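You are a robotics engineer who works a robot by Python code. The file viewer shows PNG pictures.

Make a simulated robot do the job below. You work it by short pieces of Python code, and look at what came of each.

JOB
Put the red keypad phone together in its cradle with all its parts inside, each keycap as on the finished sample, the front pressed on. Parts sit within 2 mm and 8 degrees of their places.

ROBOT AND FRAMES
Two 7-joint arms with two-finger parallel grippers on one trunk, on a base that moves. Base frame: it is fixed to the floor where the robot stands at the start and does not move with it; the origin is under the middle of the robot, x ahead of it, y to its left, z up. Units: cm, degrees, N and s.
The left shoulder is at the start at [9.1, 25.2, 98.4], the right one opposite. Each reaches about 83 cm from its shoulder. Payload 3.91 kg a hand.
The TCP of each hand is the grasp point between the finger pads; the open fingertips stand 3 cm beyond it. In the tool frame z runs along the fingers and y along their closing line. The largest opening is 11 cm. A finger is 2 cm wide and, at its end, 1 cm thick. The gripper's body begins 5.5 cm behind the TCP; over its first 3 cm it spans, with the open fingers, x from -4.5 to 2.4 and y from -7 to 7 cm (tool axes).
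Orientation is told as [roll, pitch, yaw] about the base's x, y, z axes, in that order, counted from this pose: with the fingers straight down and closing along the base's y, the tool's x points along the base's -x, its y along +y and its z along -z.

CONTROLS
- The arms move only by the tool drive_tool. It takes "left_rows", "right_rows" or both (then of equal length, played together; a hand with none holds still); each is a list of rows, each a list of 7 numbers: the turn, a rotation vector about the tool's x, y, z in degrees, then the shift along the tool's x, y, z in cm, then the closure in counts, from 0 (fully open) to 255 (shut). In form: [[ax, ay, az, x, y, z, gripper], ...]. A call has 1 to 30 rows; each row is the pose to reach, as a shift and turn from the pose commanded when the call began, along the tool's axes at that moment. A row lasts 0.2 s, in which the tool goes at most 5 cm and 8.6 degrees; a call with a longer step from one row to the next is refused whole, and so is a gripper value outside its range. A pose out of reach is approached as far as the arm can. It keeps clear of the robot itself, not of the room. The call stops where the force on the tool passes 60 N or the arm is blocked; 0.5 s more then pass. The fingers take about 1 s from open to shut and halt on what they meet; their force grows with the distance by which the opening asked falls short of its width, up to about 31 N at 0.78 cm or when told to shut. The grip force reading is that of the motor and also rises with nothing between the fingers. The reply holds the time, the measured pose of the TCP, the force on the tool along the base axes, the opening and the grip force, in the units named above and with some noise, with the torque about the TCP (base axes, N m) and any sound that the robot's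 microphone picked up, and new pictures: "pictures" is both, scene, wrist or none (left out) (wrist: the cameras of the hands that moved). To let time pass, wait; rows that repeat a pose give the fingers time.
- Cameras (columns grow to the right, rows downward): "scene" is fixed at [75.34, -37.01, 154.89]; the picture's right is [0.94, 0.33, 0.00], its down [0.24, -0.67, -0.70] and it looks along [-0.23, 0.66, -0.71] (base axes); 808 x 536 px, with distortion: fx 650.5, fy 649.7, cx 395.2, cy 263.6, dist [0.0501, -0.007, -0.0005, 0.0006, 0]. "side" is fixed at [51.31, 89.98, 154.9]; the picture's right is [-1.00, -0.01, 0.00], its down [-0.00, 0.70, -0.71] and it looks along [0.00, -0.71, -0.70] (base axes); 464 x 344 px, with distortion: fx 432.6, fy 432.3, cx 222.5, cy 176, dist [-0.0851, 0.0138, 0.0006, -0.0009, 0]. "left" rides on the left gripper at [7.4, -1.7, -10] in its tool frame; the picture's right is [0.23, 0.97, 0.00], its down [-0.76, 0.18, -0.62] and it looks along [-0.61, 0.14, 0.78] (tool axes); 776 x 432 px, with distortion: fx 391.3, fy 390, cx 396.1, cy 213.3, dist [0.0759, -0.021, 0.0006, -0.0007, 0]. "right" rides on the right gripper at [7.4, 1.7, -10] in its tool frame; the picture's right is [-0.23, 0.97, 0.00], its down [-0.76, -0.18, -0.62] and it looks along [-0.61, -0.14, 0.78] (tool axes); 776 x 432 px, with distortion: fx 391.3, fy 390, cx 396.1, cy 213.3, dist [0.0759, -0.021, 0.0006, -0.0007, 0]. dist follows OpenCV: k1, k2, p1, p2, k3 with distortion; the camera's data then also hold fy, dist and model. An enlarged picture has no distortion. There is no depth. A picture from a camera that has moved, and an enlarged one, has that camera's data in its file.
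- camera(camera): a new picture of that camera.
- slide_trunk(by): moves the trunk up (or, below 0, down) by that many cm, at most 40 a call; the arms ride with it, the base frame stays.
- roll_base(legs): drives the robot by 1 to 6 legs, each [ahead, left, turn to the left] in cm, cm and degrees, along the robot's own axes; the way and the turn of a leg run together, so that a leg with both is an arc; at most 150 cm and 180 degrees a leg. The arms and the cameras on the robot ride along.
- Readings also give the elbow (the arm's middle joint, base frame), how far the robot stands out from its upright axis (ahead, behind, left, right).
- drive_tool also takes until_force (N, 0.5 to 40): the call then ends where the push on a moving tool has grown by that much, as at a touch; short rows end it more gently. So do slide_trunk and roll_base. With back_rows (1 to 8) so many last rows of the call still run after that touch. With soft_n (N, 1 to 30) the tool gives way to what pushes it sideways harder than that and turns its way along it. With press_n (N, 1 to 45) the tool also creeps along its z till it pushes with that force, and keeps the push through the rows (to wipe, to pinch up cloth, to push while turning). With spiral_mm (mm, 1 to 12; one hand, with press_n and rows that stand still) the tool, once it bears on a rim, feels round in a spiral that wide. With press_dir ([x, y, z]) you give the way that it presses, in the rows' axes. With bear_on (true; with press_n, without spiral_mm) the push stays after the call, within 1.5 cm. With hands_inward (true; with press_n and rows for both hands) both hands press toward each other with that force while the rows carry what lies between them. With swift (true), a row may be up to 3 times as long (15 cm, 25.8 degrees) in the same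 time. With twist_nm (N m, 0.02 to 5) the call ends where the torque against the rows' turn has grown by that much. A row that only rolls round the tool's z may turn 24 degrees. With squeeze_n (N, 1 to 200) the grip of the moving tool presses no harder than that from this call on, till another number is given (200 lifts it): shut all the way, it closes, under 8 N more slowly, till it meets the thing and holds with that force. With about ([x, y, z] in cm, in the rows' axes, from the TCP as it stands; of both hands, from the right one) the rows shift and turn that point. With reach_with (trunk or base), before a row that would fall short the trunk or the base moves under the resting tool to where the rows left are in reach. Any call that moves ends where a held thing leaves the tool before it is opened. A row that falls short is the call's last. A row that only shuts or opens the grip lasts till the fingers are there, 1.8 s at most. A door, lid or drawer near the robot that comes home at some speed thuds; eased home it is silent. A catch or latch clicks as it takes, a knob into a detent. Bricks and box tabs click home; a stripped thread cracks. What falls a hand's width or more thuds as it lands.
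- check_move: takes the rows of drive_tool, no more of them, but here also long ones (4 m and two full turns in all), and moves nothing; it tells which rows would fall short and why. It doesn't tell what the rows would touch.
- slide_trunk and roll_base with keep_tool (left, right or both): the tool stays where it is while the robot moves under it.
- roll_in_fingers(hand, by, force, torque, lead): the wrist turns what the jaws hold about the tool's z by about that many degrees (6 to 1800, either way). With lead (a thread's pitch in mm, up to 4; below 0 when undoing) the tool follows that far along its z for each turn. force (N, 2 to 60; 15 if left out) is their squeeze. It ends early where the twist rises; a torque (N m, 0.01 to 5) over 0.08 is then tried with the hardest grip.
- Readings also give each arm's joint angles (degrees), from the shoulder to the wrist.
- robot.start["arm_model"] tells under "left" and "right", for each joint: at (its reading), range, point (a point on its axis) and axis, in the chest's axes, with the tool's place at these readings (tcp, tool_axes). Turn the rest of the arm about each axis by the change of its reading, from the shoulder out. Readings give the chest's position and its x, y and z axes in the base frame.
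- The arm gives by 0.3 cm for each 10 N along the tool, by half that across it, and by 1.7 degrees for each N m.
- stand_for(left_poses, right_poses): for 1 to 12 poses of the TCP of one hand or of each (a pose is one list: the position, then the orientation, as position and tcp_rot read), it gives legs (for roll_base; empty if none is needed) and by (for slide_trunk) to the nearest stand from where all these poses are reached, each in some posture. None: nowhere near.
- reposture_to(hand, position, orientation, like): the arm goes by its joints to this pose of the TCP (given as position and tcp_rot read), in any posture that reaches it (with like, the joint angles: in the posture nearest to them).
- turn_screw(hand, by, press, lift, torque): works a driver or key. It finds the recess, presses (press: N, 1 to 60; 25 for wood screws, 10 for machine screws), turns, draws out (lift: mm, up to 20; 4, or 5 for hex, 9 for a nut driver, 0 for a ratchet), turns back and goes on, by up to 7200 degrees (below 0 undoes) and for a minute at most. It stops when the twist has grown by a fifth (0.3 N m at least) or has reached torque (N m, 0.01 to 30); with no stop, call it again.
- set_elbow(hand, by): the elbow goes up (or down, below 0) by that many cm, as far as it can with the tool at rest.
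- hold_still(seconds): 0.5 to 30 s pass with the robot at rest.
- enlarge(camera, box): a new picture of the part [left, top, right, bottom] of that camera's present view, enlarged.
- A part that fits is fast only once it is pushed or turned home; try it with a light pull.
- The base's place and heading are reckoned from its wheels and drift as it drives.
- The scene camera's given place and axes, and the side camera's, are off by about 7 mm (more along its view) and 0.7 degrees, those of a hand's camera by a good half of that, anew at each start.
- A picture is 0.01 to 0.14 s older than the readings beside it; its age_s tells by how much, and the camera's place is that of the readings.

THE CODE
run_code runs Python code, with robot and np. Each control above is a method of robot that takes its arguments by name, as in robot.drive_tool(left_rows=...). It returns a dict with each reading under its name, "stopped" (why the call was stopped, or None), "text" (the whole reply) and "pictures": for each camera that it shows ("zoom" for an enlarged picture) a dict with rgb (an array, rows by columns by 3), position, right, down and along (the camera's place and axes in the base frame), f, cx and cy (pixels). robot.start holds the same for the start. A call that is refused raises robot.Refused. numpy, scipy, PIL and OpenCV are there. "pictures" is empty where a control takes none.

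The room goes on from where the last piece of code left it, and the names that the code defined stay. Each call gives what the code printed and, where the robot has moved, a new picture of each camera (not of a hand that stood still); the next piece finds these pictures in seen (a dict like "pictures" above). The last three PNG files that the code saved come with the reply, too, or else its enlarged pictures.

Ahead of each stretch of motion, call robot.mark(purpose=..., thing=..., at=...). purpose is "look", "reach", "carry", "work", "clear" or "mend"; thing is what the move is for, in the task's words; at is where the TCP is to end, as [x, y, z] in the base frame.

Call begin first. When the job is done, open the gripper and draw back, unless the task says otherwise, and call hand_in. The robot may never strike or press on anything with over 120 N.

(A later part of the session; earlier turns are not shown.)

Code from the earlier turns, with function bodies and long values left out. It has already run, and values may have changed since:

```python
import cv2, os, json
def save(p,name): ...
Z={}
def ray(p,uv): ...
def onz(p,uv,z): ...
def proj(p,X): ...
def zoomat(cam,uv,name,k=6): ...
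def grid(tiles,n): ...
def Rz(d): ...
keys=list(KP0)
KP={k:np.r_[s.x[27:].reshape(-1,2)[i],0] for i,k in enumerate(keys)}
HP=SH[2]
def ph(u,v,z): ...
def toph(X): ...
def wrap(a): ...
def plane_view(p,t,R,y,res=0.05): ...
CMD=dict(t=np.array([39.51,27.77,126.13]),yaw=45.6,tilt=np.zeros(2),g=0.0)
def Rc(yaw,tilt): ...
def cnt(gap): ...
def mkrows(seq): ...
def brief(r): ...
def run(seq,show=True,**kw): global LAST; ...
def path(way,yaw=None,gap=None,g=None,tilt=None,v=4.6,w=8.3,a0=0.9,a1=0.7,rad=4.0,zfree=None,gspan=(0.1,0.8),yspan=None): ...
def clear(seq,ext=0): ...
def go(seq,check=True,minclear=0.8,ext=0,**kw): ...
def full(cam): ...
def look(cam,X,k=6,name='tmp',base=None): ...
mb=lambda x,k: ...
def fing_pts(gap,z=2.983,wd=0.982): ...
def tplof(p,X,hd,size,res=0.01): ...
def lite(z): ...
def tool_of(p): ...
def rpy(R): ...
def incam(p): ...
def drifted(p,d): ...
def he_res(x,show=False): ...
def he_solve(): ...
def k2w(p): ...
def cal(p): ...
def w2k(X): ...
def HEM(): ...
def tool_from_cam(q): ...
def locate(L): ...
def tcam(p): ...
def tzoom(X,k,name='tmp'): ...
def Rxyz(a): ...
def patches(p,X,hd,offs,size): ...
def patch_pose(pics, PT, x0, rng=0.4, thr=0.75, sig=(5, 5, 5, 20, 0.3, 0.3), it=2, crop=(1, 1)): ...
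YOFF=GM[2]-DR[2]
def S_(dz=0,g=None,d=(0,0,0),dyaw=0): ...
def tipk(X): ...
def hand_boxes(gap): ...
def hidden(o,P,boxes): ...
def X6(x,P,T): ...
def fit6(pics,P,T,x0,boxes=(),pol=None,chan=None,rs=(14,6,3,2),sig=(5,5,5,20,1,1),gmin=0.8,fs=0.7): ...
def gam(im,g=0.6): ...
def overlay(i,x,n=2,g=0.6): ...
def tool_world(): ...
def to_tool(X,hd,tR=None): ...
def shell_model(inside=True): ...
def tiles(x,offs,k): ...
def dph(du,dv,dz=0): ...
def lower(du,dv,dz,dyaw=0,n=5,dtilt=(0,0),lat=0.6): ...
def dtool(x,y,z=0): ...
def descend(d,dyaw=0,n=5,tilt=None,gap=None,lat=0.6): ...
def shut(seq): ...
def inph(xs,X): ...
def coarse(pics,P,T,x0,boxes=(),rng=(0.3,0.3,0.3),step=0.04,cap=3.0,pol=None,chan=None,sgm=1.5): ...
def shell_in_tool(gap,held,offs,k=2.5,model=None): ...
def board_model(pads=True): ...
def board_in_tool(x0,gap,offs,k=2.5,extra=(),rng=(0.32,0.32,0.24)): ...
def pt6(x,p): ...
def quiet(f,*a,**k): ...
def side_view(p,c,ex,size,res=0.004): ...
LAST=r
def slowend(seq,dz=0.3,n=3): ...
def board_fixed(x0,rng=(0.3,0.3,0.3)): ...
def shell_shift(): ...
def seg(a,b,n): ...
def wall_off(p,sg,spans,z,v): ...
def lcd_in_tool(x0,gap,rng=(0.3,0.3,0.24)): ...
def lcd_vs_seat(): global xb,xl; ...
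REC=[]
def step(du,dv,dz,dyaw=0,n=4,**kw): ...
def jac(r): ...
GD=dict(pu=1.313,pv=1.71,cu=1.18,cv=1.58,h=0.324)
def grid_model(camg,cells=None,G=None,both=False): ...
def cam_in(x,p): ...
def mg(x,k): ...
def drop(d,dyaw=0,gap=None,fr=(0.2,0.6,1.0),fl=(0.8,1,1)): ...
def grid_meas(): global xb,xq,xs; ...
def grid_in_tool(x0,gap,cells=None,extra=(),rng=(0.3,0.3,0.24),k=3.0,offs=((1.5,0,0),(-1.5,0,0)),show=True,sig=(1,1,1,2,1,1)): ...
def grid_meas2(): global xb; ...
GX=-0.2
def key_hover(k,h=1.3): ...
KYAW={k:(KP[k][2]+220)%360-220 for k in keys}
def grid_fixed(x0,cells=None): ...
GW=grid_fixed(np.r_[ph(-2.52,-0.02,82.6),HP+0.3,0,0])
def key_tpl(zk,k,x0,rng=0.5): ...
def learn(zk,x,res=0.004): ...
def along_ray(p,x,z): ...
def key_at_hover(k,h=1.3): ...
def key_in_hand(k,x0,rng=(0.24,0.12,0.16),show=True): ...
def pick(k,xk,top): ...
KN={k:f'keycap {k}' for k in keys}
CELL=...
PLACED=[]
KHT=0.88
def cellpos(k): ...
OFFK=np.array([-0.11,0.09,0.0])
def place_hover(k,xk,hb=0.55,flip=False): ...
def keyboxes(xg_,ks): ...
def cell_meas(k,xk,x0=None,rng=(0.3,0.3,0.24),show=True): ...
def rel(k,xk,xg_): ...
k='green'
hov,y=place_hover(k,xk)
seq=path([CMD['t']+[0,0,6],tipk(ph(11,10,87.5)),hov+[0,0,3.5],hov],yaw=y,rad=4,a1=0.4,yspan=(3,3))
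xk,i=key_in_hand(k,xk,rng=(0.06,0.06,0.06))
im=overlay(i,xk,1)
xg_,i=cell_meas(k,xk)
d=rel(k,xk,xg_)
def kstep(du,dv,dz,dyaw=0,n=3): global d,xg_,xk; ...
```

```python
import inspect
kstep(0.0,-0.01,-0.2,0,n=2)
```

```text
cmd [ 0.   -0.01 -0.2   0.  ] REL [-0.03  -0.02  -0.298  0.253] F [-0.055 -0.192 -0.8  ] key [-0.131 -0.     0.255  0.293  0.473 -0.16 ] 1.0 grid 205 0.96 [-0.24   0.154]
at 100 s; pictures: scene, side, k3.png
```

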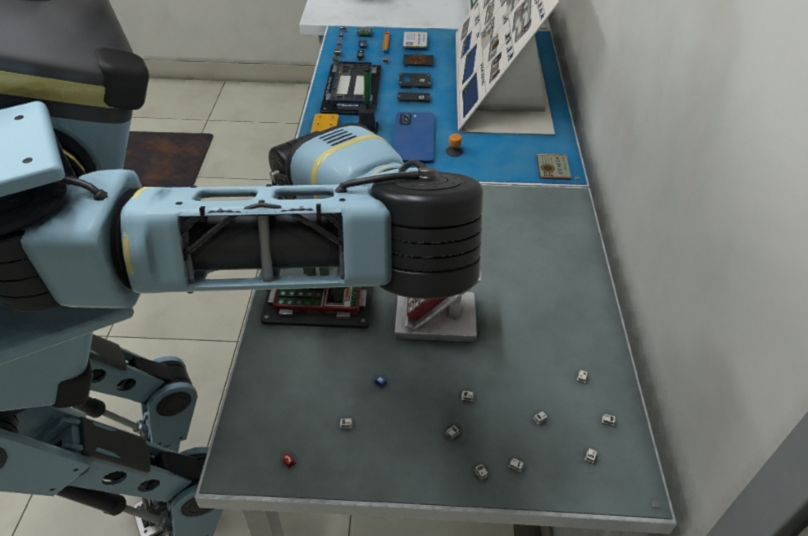

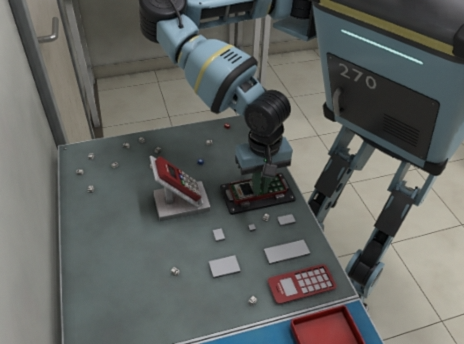

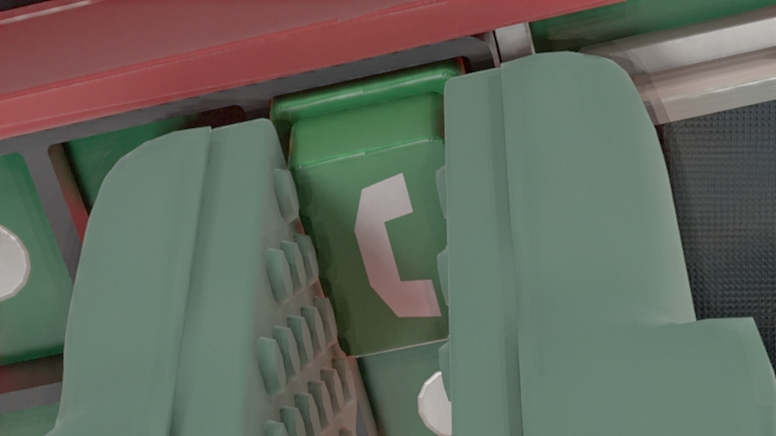

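```python
robot.mark(purpose='clear',thing=KN['green'],at=[float(a) for a in CMD['t']+[0,0,4.5]])
r=run([S_(0,cnt(1.4))])
PLACED.append('green')
z=tzoom([GX,0,0],6,'r_key2');save(gam(z['rgb']),'k4.png')
def to_pick(k,via=(),up=4.5,down=4.5,rad=4):
    hov,y=key_hover(k)
    seq=path([CMD['t']+[0,0,up],*via,hov+[0,0,down],hov],yaw=y,gap=2.0,rad=rad,a1=0.6,gspan=(0.25,0.7),yspan=(2,3))
    return seq
for kk in ['ok']:
    seq=to_pick(kk);print(kk,len(seq),clear(seq),robot.check_move(right_rows=mkrows(seq[:30]))['text'])
for kk in keys: print(kk,toph(np.r_[KP[kk][:2],0])[:2].round(1),round(KYAW[kk]))
```

```text
t101.0 pos[42.67, 22.59, 86.01] rot[0.1, 0.1, -74.2] F[-0.4, 0.9, -0.9] gap1.44 gf0.0 q[116, 30, -115, 126, -103, 70, 38] trunk9.0  err [ 0.079 -0.011  0.119] {'left_mean force': [-0.18, -0.12, -0.28], 'right_mean force': [-0.02, 0.08, 0.05], "right joints allow a turn about the tool's z of": [140.0, -210.0]}
ok 21 4.01 every row is in reach
red [ -0.1 -25.9] -29
ok [ 10.3 -13.8] -201
# [ 22.  -15.5] 13
0 [ 23.3 -26.1] -43
1 [ 27.6 -25. ] -188
8 [ 31.2 -18.3] 49
5 [ 36.8 -23.2] 83
4 [ 39.9 -18. ] -179
* [ 37.6 -11.5] -91
green [27.9 13.8] -175
3 [22.7 15.9] -35
7 [ 9.9 26.2] -130
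2 [0.6 7.5] -115
6 [  6.4 -20.5] 22
9 [ 19.9 -21. ] -123
at 101 s; pictures: scene, right, side, k4.png
```

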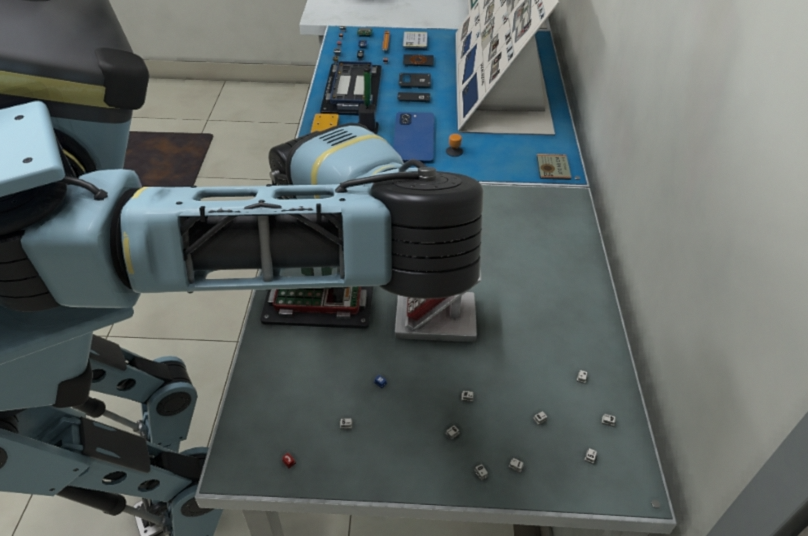

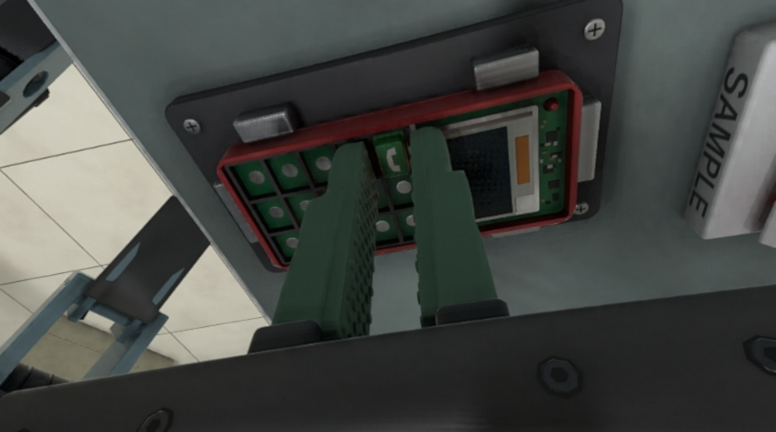

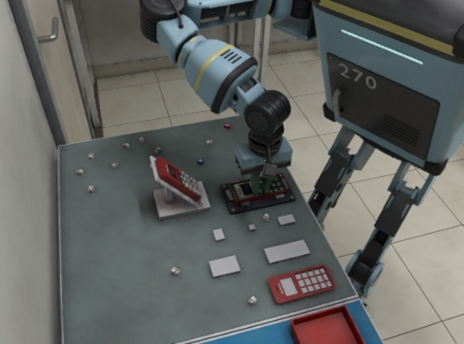

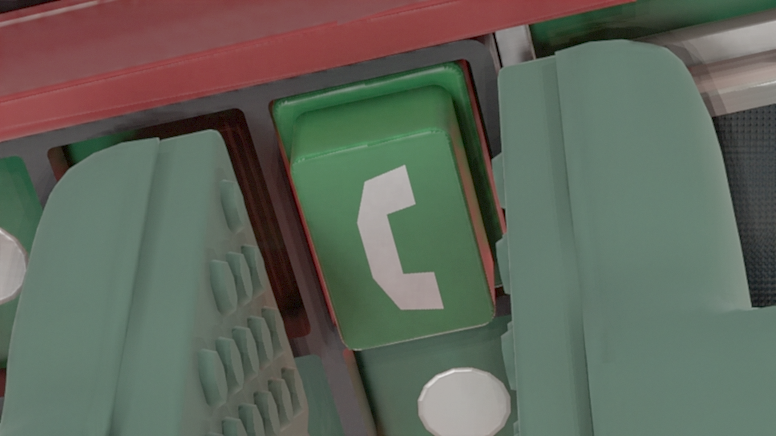

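```python
xk,i=key_in_hand('green',xk,rng=(0.1,0.1,0.14));print(rel('green',xk,xg_))
k='ok';seq=to_pick(k)
robot.mark(purpose='reach',thing=KN[k],at=[float(a) for a in seq[-1][0]-[0,0,1.5]])
r=go(seq)
xk=key_at_hover(k)
save(gam(Z['r_key']['rgb']),'k1.png')
```

```text
in hand [-0.139  0.016  0.193  0.319  0.006 -0.446] 356 0.03 1.0
[-0.02  -0.015 -0.36   0.278]
t105.7 pos[56.54, 10.81, 85.42] rot[0.0, -0.2, 158.6] F[-0.5, 0.1, -0.2] gap1.93 gf0.1 q[114, 65, -115, 129, -106, 71, 134] trunk9.0  err [0.012 0.072 0.082] {"right joints allow a turn about the tool's z of": [40.0, -310.0]}
ok tpl 0.979 [-0.291  0.138 -1.319  0.524] edges [-0.288  0.141 -1.319  0.258] z size/cmd/read -1.346 -1.3 -1.304 inl 0.97
at 106 s; pictures: scene, right, side, k1.png
```

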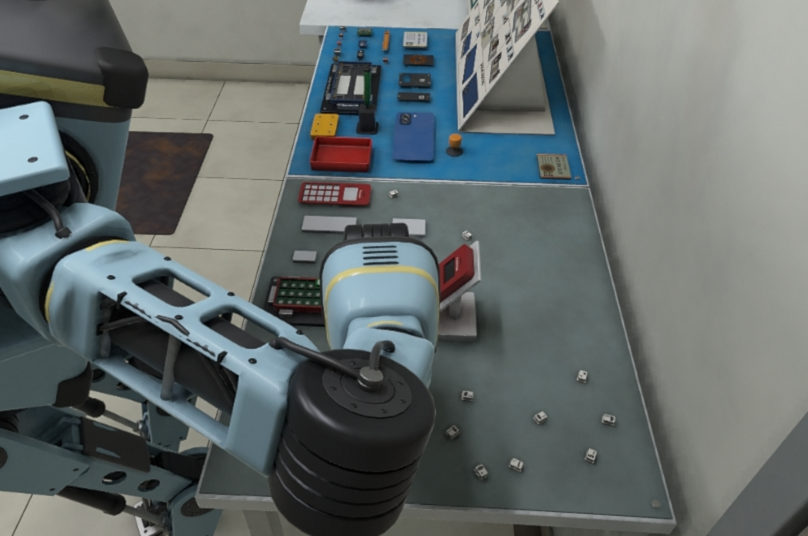

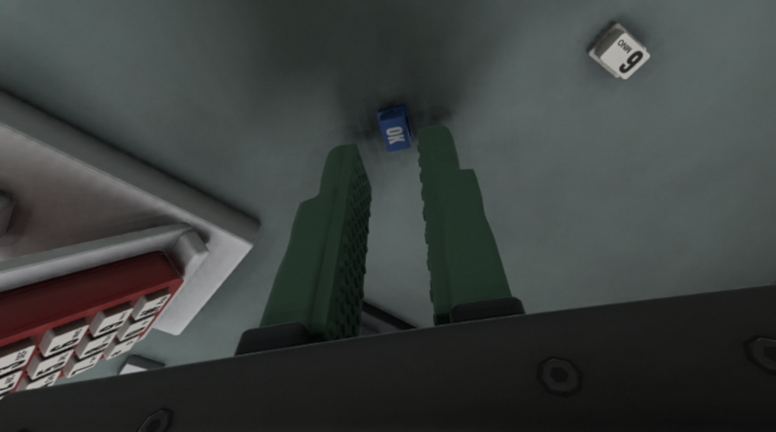

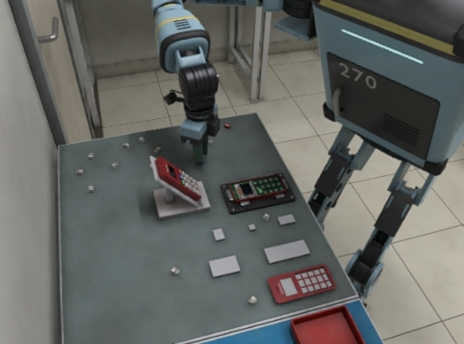

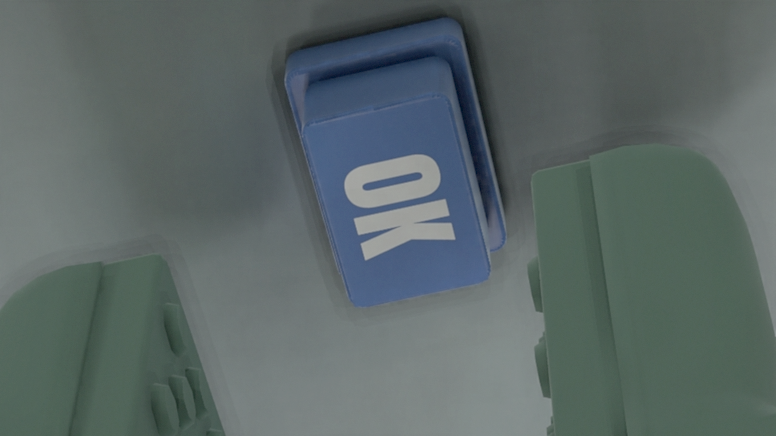

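```python
xk,i=pick(k,xk,0.2)
assert i['inl']>0.8 and 0.7<LAST['right_finger_gap']<1.0
def to_place(k,xk,via=(),up=6,down=3.5,rad=4,hb=0.55):
    hov,y=place_hover(k,xk,hb)
    return path([CMD['t']+[0,0,up],*via,hov+[0,0,down],hov],yaw=y,rad=rad,a1=0.4,yspan=(3,3))
seq=to_place(k,xk);print(len(seq),clear(seq))
robot.mark(purpose='carry',thing=KN[k],at=[float(a) for a in seq[-1][0]-[0,0,0.85]])
r=go(seq)
xk,i=key_in_hand(k,xk,rng=(.06,.06,.06));xg_,i=cell_meas(k,xk);d=rel(k,xk,xg_);print('REL',d)
save(gam(Z['r_key2']['rgb']),'k2.png')
```

```text
t108.0 pos[56.57, 10.66, 83.73] rot[0.1, -0.3, 158.9] F[0.4, -0.2, -0.2] gap0.86 gf8.5 q[114, 64, -118, 128, -108, 68, 134] trunk9.0  err [ 0.011  0.086 -0.089] {'left_mean force': [-0.12, 0.05, 0.0], 'right_mean force': [0.0, -0.11, 0.25], "right joints allow a turn about the tool's z of": [40.0, -310.0]}
in hand [-0.193 -0.002  0.229  0.466 -0.227  0.205] 303 0.03 1.0
22 3.68
t112.9 pos[43.28, 21.01, 86.75] rot[-0.2, 0.2, -74.5] F[0.7, -0.5, -0.5] gap0.86 gf9.0 q[118, 33, -116, 130, -103, 70, 38] trunk9.0  err [ 0.109  0.048 -0.045] {"right joints allow a turn about the tool's z of": [140.0, -210.0]}
in hand [-0.196 -0.001  0.234  0.363 -0.157  0.244] 304 0.03 1.0
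grid [-0.087 -2.76  -1.196 90.43  -0.237 -0.088] 339 333 0.15 0.93
REL [ 0.132  0.089  0.546 -0.067]
at 113 s; pictures: scene, right, side, k2.png
```

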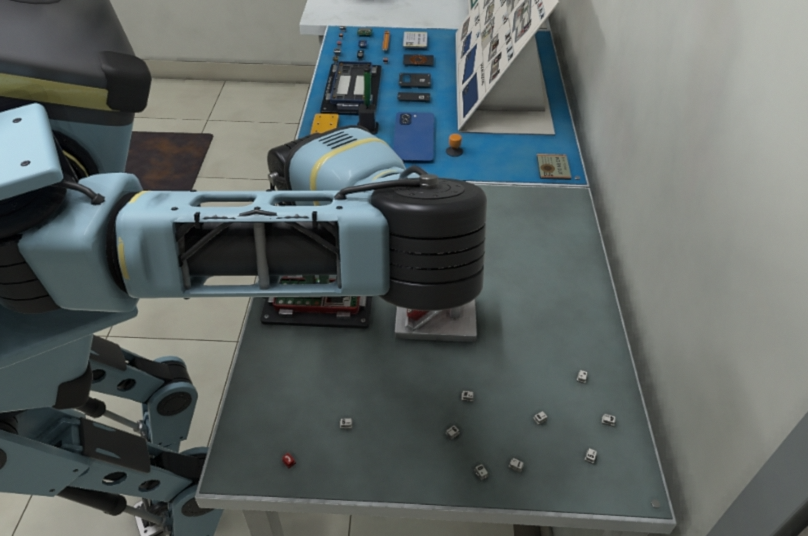

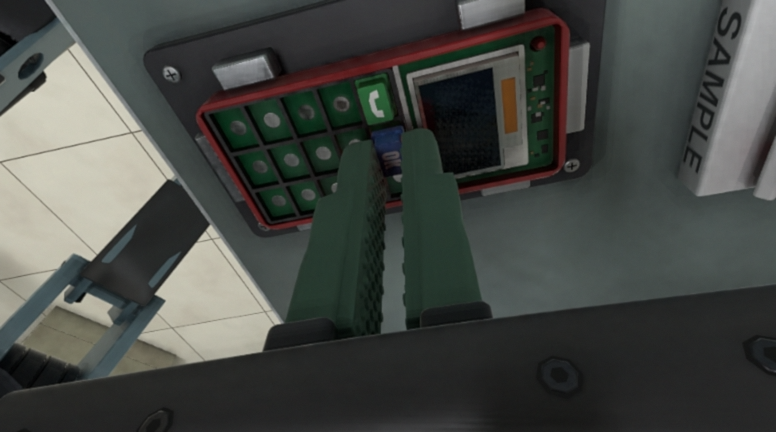

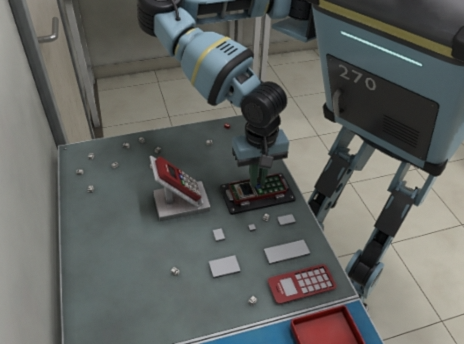

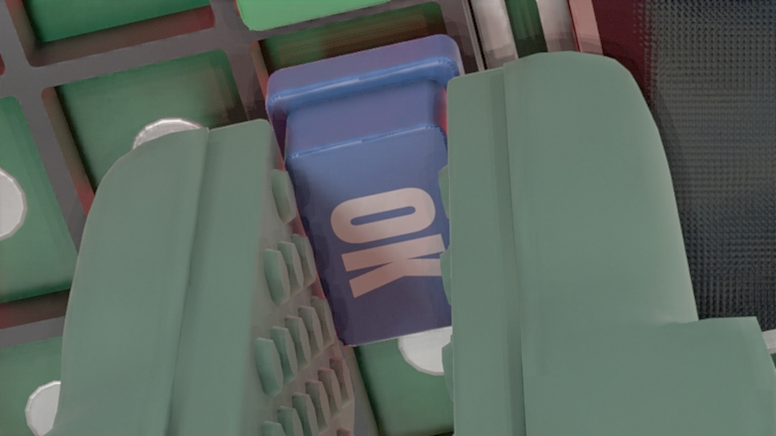

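```python
kstep(-0.1,-0.08,-0.42,0)
```

```text
cmd [-0.1  -0.08 -0.42  0.  ] REL [-0.008 -0.034  0.175 -0.075] F [ 0.429  1.125 -0.1  ] key [-0.196 -0.001  0.234  0.37  -0.138  0.243] 1.0 grid 331 0.92 [-0.205 -0.116]
at 114 s; pictures: scene, right, side, k3.png
```

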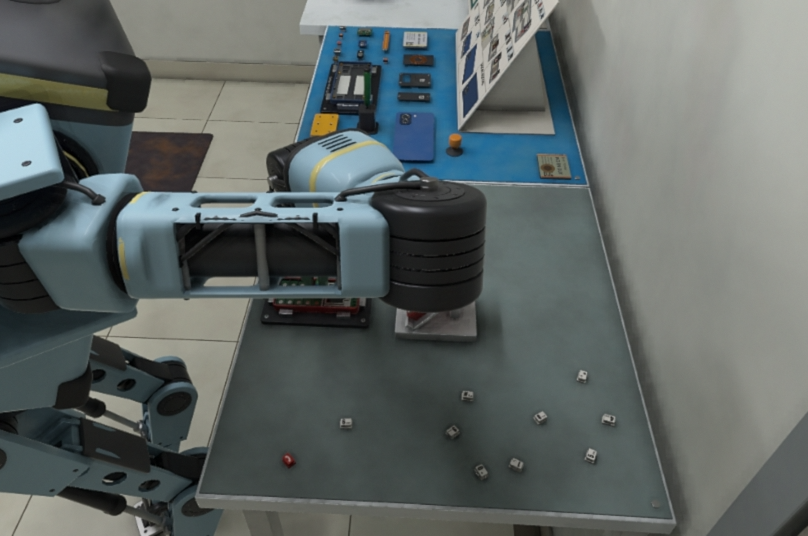

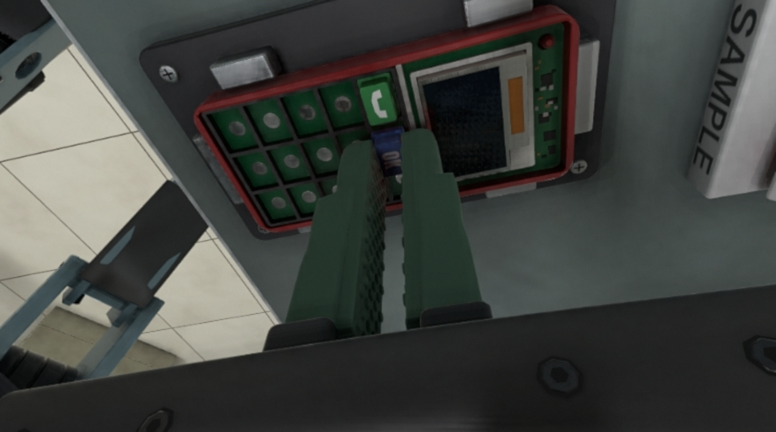

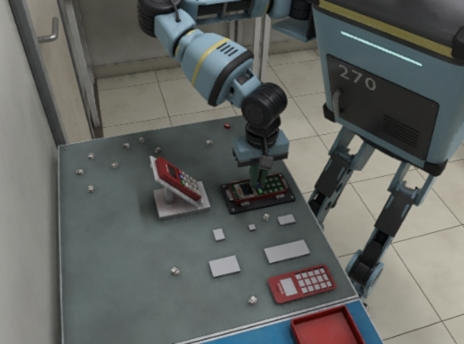

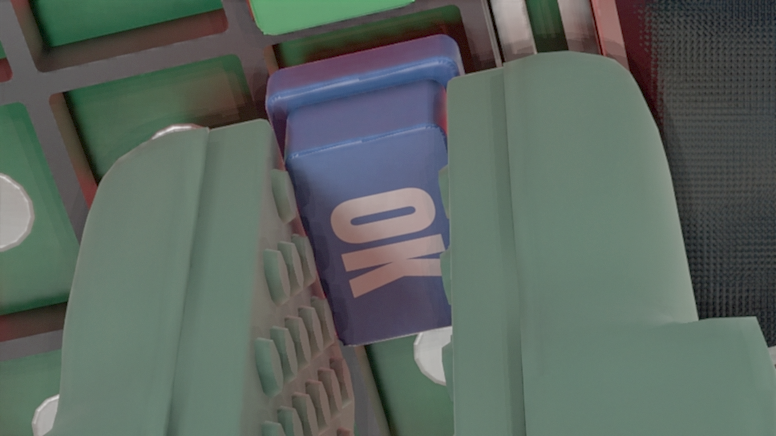

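```python
kstep(0.005,0.02,-0.32,0)
if d[2]<-0.06 and LAST['right_ft_force'][2]<1.5:
    kstep(-0.5*d[0],-0.5*d[1],-0.31-d[2],0,n=2)
```

```text
cmd [ 0.005  0.02  -0.32   0.   ] REL [ 0.01  -0.029 -0.202 -0.083] F [ 0.357 -0.207 -0.8  ] key [-0.196 -0.001  0.233  0.367 -0.151  0.233] 1.0 grid 324 0.93 [-0.207 -0.116]
cmd [-0.005  0.015 -0.108  0.   ] REL [ 0.014 -0.024 -0.348 -0.073] F [-0.207 -0.357  0.1  ] key [-0.196 -0.001  0.234  0.365 -0.152  0.241] 1.0 grid 324 0.91 [-0.202 -0.116]
at 115 s; pictures: scene, right, side, k3.png
```

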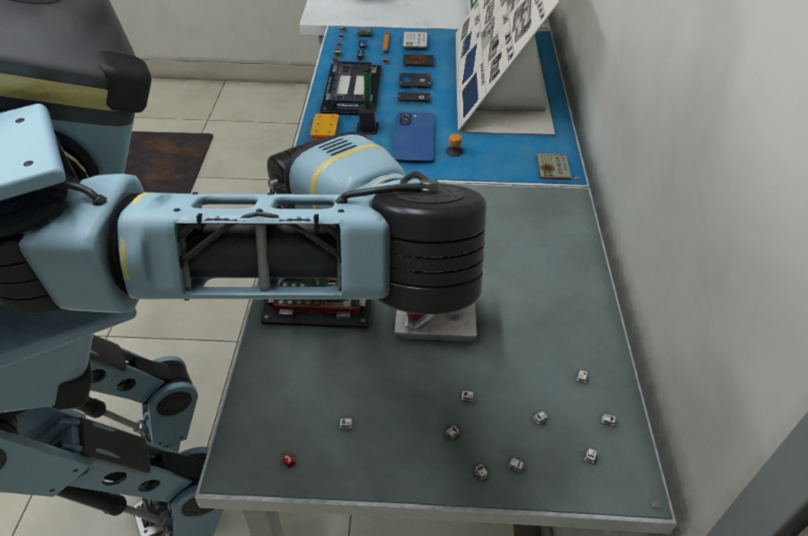

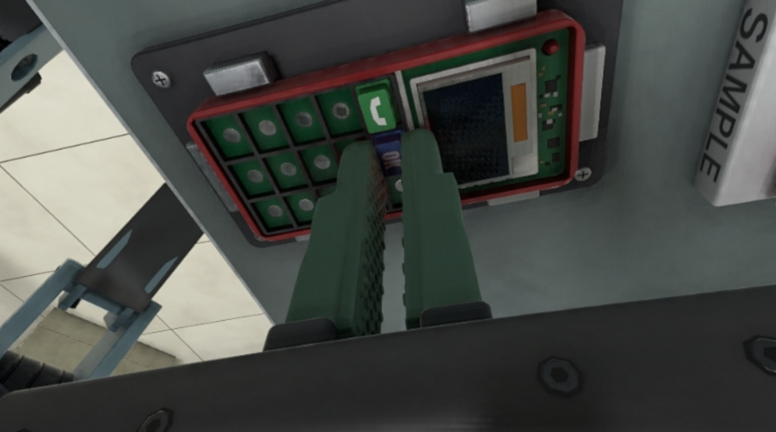

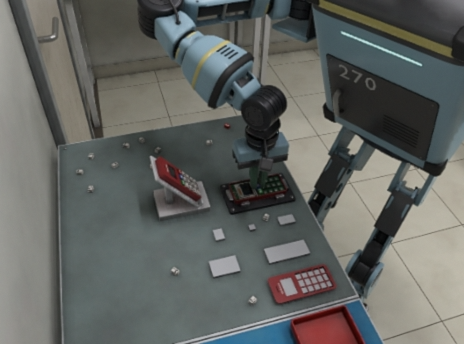

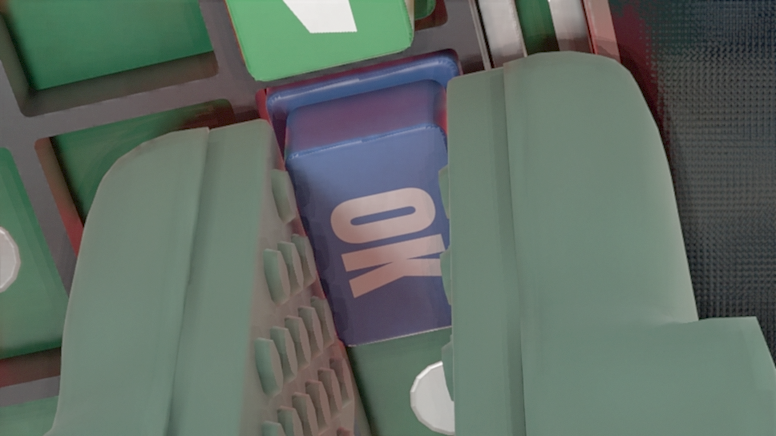

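```python
def release(k,gap=1.4):
    global xk
    robot.mark(purpose='clear',thing=KN[k],at=[float(a) for a in CMD['t']+[0,0,4.5]])
    r=run([S_(0,cnt(gap))])
    if k not in PLACED: PLACED.append(k)
    xk,i=key_in_hand(k,xk,rng=(0.1,0.1,0.3));print('seat',rel(k,xk,xg_))
    save(gam(Z['r_key2']['rgb']),'k4.png')
release(k)
for via in [(),(ph(13,-12,90),),(ph(13,-13,90),),(ph(14,-14,90),)]:
    seq=to_pick('4',via,rad=8);print(len(seq),clear(seq),robot.check_move(right_rows=mkrows(seq[:30]))['text'])
```

```text
t116.0 pos[43.31, 20.9, 85.97] rot[-0.1, 0.2, -74.5] F[-0.8, -0.4, 0.8] gap1.34 gf0.1 q[117, 33, -116, 129, -104, 70, 39] trunk9.0  err [0.223 0.009 0.022] {'left_mean force': [-0.14, -0.13, 0.03], 'right_mean force': [-0.02, 0.13, -0.09], "right joints allow a turn about the tool's z of": [140.0, -210.0]}
in hand [-0.209 -0.009  0.181  0.377  0.221 -0.35 ] 356 0.03 1.0
seat [ 0.011 -0.018 -0.401 -0.061]
19 0.0 every row is in reach
19 3.05 every row is in reach
19 3.25 every row is in reach
19 3.5 every row is in reach
at 116 s; pictures: scene, right, side, k4.png
```

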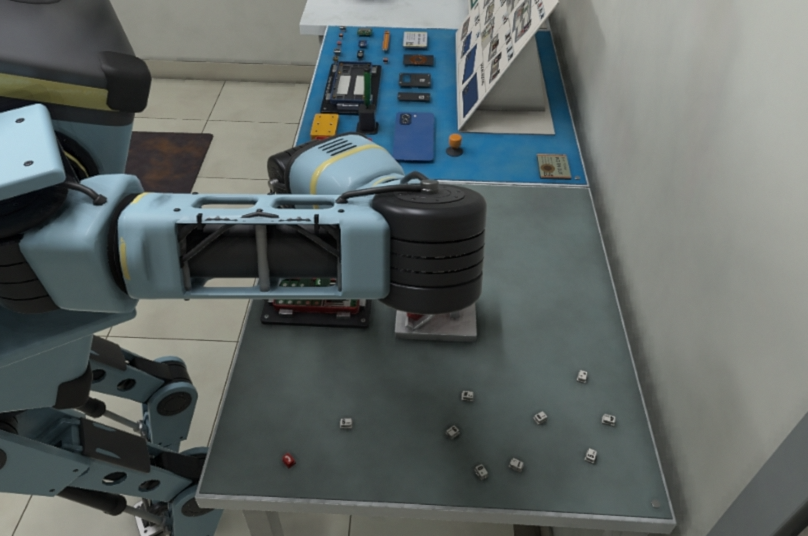

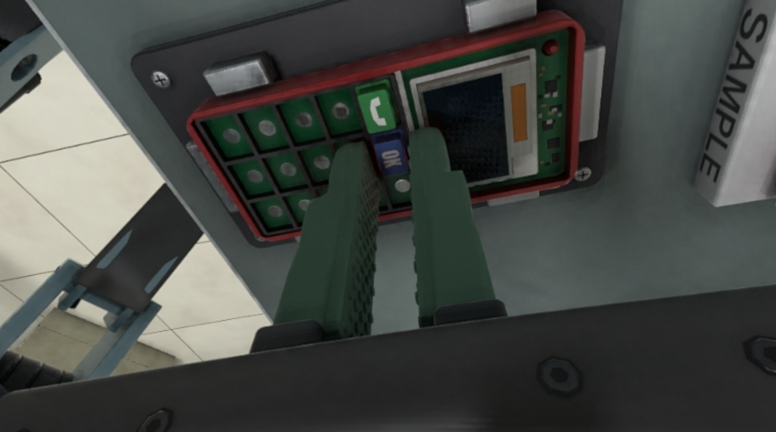

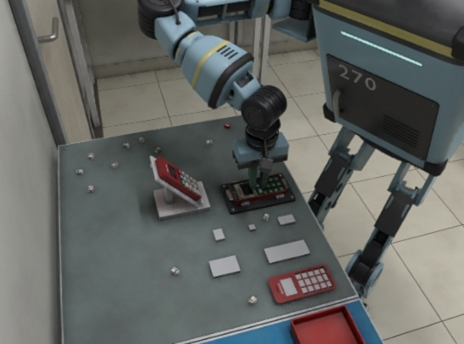

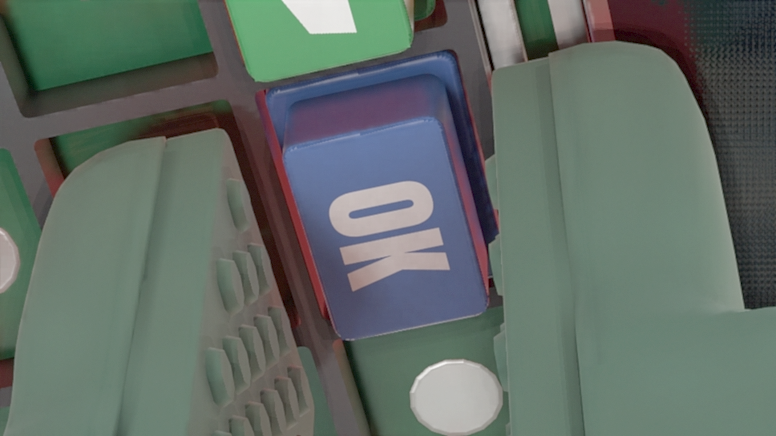

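```python
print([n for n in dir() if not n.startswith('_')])
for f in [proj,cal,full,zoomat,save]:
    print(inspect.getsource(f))
ps=seen['scene'];pd=seen['side']
from PIL import Image
Image.fromarray(ps['rgb']).resize((1616,1072),Image.LANCZOS).save('sc.png')
Image.fromarray(pd['rgb']).resize((1392,1032),Image.LANCZOS).save('sd.png')
```

```text
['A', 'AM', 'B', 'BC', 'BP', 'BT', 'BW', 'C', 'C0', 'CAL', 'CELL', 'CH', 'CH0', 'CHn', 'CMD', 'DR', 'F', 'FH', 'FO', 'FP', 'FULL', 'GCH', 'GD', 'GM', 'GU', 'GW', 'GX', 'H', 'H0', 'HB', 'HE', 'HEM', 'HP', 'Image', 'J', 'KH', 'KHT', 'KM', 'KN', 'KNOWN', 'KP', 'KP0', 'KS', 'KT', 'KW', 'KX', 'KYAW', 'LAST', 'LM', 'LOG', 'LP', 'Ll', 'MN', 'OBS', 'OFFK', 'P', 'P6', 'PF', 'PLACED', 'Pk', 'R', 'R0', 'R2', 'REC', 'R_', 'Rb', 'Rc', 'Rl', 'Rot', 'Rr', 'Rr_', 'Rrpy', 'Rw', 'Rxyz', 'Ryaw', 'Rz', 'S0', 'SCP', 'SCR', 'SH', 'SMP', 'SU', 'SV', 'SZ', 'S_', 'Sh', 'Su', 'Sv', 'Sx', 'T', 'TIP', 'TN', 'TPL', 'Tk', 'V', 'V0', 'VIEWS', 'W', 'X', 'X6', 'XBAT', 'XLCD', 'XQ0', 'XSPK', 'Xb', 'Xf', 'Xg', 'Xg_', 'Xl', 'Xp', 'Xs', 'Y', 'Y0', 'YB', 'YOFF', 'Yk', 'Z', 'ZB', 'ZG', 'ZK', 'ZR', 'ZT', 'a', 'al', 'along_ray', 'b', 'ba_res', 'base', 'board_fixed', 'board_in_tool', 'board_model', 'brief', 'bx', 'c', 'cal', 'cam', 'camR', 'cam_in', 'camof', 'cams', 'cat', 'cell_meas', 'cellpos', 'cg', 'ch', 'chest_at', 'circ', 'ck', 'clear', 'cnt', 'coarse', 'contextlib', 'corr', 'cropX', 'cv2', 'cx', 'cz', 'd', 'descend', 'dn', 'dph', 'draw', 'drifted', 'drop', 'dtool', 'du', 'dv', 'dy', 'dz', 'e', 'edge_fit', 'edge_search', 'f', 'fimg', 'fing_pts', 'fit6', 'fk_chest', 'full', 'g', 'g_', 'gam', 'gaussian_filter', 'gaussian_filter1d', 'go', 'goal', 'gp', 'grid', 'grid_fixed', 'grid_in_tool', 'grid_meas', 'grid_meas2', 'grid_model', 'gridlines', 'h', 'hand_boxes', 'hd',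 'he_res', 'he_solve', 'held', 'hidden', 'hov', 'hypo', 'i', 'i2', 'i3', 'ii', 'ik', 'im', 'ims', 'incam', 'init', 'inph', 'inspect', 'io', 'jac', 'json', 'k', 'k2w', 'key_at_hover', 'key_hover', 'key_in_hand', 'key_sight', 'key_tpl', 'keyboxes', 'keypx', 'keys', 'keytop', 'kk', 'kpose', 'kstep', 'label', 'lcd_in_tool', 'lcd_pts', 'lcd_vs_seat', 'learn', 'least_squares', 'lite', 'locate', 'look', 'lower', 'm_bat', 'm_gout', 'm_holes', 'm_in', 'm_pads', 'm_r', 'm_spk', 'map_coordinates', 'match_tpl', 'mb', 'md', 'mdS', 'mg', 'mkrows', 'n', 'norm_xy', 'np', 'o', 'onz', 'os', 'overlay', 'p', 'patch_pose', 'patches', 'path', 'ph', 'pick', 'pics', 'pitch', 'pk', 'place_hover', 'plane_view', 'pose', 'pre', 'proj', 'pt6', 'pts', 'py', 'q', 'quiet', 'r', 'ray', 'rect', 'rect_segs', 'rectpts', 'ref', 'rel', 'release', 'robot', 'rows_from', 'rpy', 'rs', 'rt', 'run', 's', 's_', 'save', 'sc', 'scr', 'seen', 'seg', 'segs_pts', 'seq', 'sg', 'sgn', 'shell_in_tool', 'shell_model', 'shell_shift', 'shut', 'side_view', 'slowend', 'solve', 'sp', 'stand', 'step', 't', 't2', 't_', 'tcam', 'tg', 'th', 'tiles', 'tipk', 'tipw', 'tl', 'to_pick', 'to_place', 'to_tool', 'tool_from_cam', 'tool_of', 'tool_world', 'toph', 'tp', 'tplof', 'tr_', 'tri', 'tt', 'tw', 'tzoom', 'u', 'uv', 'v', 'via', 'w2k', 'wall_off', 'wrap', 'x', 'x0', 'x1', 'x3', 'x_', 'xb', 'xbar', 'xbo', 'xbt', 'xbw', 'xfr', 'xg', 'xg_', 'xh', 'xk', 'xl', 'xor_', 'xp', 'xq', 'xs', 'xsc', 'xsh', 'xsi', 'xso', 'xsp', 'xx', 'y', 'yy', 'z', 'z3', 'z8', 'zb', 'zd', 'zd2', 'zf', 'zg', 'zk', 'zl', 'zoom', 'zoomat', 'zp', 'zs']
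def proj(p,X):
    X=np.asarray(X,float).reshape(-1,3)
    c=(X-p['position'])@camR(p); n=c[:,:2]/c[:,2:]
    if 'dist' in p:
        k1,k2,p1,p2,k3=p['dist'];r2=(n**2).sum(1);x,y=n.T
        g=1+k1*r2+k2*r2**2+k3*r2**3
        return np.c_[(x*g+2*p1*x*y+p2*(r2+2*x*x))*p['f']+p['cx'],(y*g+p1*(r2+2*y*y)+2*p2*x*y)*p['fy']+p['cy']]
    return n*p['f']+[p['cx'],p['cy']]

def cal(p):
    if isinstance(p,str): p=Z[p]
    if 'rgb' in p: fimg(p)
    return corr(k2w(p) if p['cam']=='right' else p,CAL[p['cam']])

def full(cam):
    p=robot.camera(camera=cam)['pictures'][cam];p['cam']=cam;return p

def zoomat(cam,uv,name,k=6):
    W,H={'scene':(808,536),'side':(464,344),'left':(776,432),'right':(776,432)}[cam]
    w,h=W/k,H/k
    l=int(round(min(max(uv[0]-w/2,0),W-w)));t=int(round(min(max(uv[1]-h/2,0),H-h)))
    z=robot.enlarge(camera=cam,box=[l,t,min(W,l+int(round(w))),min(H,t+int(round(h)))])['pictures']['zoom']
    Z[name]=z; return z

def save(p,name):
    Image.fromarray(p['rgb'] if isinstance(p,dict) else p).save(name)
at 116 s; pictures: sc.png, sd.png
```

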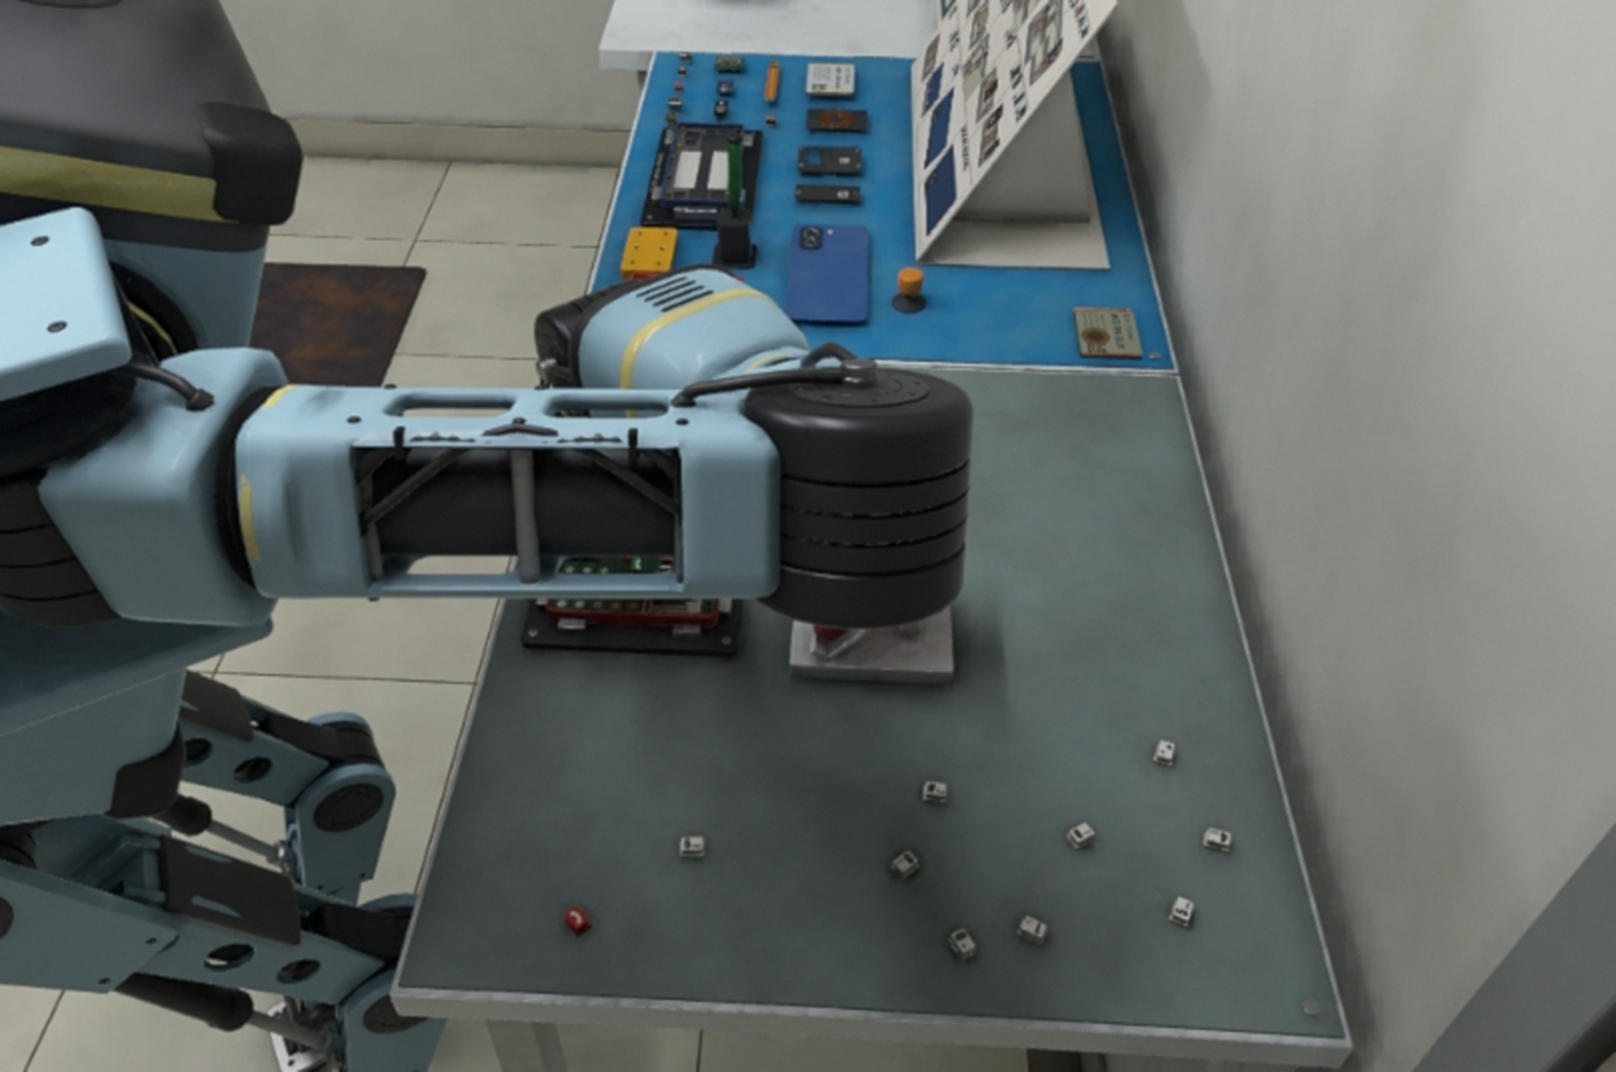

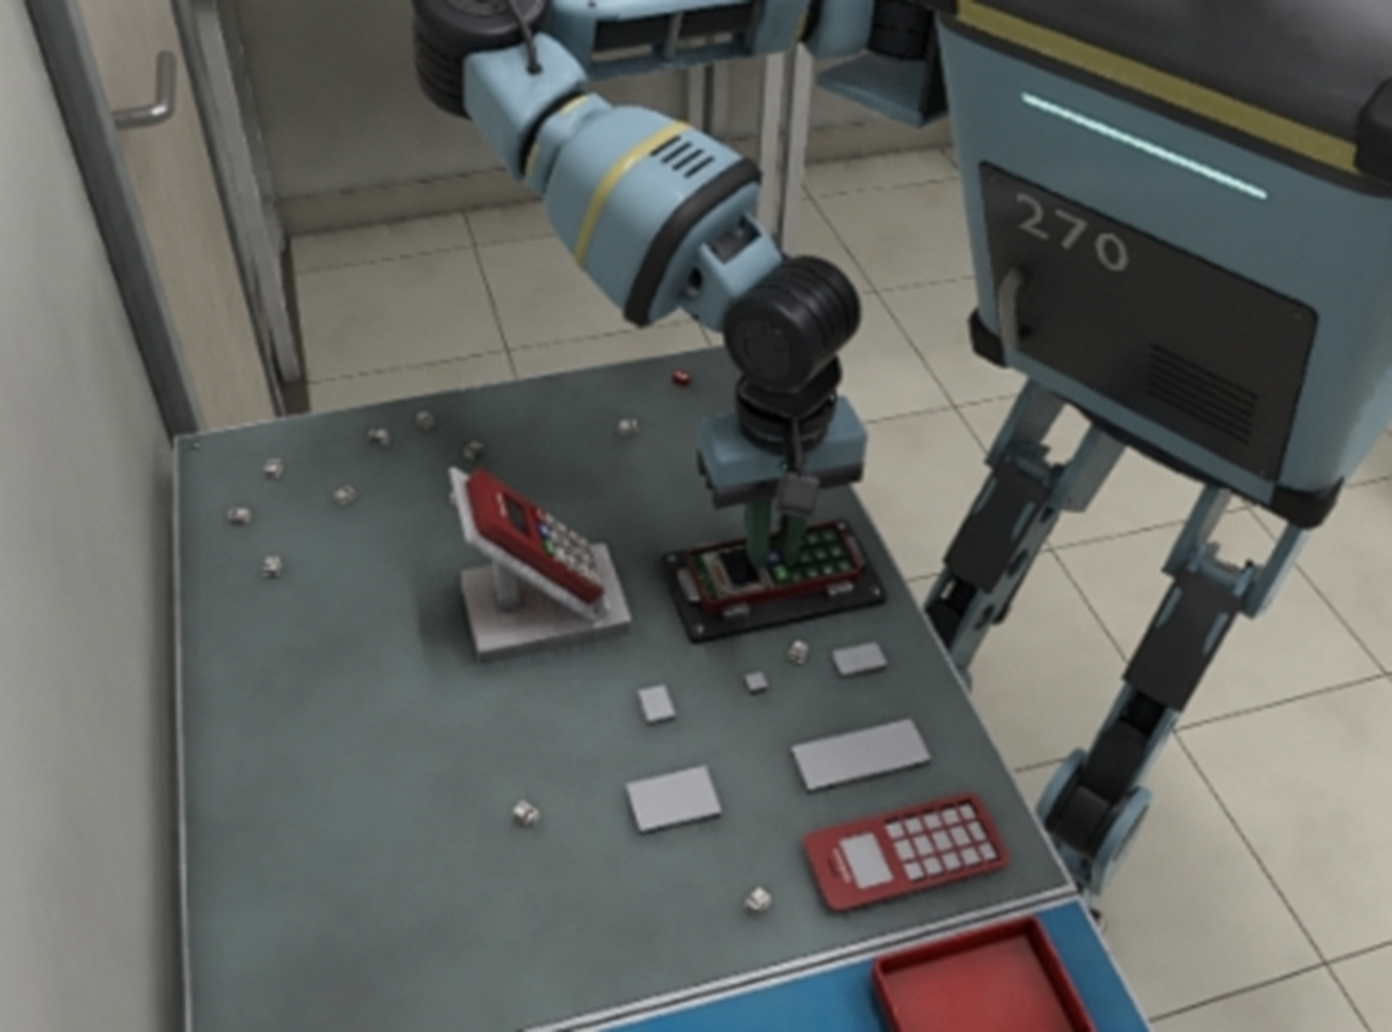

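```python
ps=full('scene');pd=full('side');cs,cd=cal(ps),cal(pd)
for uv in [(1349,1040),(1178,373),(1262,700),(1102,60),(394,988)]:
    print('scene',uv,toph(onz(cs,(np.array(uv)-0.5)/2,80.1)))
for uv in [(174,438),(180,700),(187,1020)]:
    print('side',uv,toph(onz(cd,(np.array(uv)-1)/3,80.1)))
for uv in [(292,240),(300,385),(288,237),(308,412),(466,212),(513,378)]:
    print('floor side',uv,toph(onz(cd,(np.array(uv)-1)/3,0)))
z=robot.enlarge(camera='scene',box=[560,380,808,536])['pictures']['zoom'];save(gam(z['rgb']),'w1.png')
z=robot.enlarge(camera='side',box=[0,0,200,170])['pictures']['zoom'];save(gam(z['rgb']),'w2.png')
```

```text
scene (1349, 1040) [ 45.097 -30.291  80.1  ]
scene (1178, 373) [45.09  30.979 80.1  ]
scene (1262, 700) [45.202 -6.089 80.1  ]
scene (1102, 60) [45.116 92.914 80.1  ]
scene (394, 988) [-10.212 -30.36   80.1  ]
side (174, 438) [ 45.271 -30.538  80.1  ]
side (180, 700) [45.051 -0.428 80.1  ]
side (187, 1020) [45.148 24.485 80.1  ]
floor side (292, 240) [  39.67  -194.283    0.   ]
floor side (300, 385) [  41.49  -141.686    0.   ]
floor side (288, 237) [  40.453 -195.783    0.   ]
floor side (308, 412) [  40.608 -133.064    0.   ]
floor side (466, 212) [   0.792 -195.319    0.   ]
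floor side (513, 378) [   1.736 -132.869    0.   ]
at 116 s; pictures: w1.png, w2.png
```

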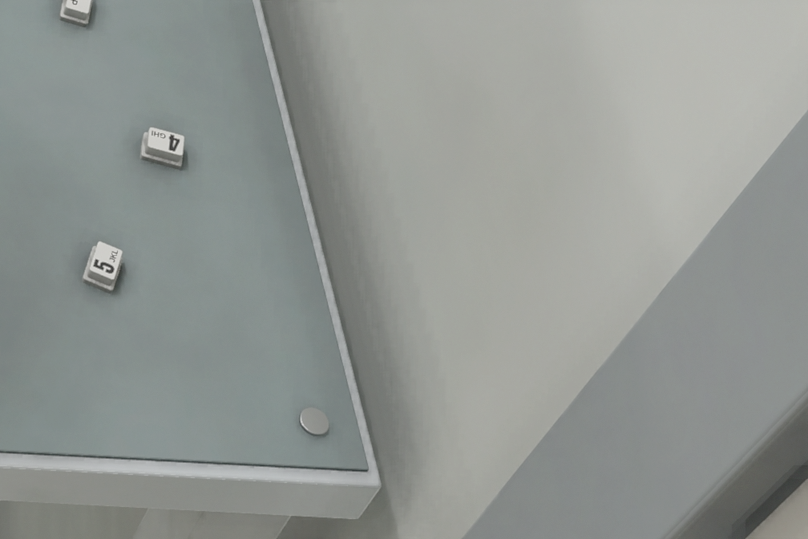

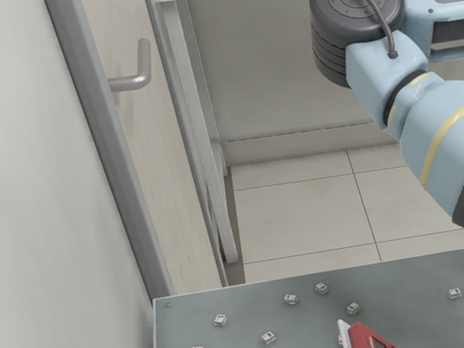

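```python
def vplane(p,uvs):
    out=[]
    for uv in uvs:
        o,dd=ray(p,np.array(uv,float));out.append((toph(o)[:2],(Rz(-HP)@dd)[:2]/np.linalg.norm(dd[:2])))
    return out
A_=vplane(cs,[(560+463/3.258,380+539/3.455),(560+808/3.258,380+111/3.455),((1418)/2,536),(808,414)])
B_=vplane(cd,[(45/2.32,0),(152/2.32,290/2.05),(100/2.32,150/2.05),(165/3,420/3),(25/3,0)])
for a_ in A_: print('scene',a_)
for b_ in B_: print('side',b_)
for a_ in A_[2:]:
    for b_ in B_:
        t_=np.linalg.solve(np.c_[a_[1],-b_[1]],b_[0]-a_[0]);print(a_[0]+a_[1]*t_[0])
print(z['rgb'].shape)
```

```text
scene (array([ 14.825, -64.45 ]), array([0.711, 0.703]))
scene (array([ 14.825, -64.45 ]), array([0.716, 0.699]))
scene (array([ 14.825, -64.45 ]), array([0.718, 0.696]))
scene (array([ 14.825, -64.45 ]), array([0.717, 0.697]))
side (array([26.786, 63.939]), array([ 0.174, -0.985]))
side (array([26.786, 63.939]), array([ 0.169, -0.986]))
side (array([26.786, 63.939]), array([ 0.171, -0.985]))
side (array([26.786, 63.939]), array([ 0.194, -0.981]))
side (array([26.786, 63.939]), array([ 0.195, -0.981]))
[ 44.385 -35.828]
[ 43.969 -36.231]
[ 44.158 -36.047]
[ 46.16  -34.109]
[ 46.266 -34.007]
[ 44.365 -35.716]
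[ 43.95 -36.12]
[ 44.139 -35.936]
[ 46.137 -33.993]
[ 46.243 -33.89 ]
(348, 464, 3)
at 116 s; pictures: none, as the robot has not moved
```

```python
tW,RW=tool_world();print(tW,RW)
def drawbox(im,p,lo,hi,t,R,col):
    Cn=np.array([[a,b,c] for a in(lo[0],hi[0]) for b in(lo[1],hi[1]) for c in(lo[2],hi[2])]);U=proj(p,Cn@R.T+t)
    for a in range(8):
        for b in(1,2,4):
            if a&b==0: cv2.line(im,tuple(np.round(U[a]).astype(int)),tuple(np.round(U[a+b]).astype(int)),col,1,cv2.LINE_AA)
zz=robot.enlarge(camera='side',box=[190,70,340,200])['pictures']['zoom'];zz['cam']='side';cz_=cal(zz)
S=3;im=cv2.resize(gam(zz['rgb']),None,fx=S,fy=S,interpolation=cv2.INTER_CUBIC);q=dict(cz_);q['f']=cz_['f']*S;q['cx']=cz_['cx']*S+(S-1)/2;q['cy']=cz_['cy']*S+(S-1)/2
drawbox(im,q,(-4.5,-7,-8.5),(2.4,7,-5.5),tW,RW,(255,0,0))
drawbox(im,q,(7.4,1.7,-10),(7.5,1.8,-10.1),tW,RW,(0,255,0))
for zt in range(-30,4,5):
    U=proj(q,tW+RW@[0,0,zt])[0];cv2.circle(im,tuple(np.round(U).astype(int)),3,(255,255,0),-1)
save(im,'w3.png');print(im.shape)
```

```text
[43.175 21.031 85.879] [[-0.267  0.964 -0.002]
 [ 0.964  0.267  0.002]
 [ 0.002 -0.001 -1.   ]]
(1044, 1392, 3)
at 116 s; pictures: w3.png
```

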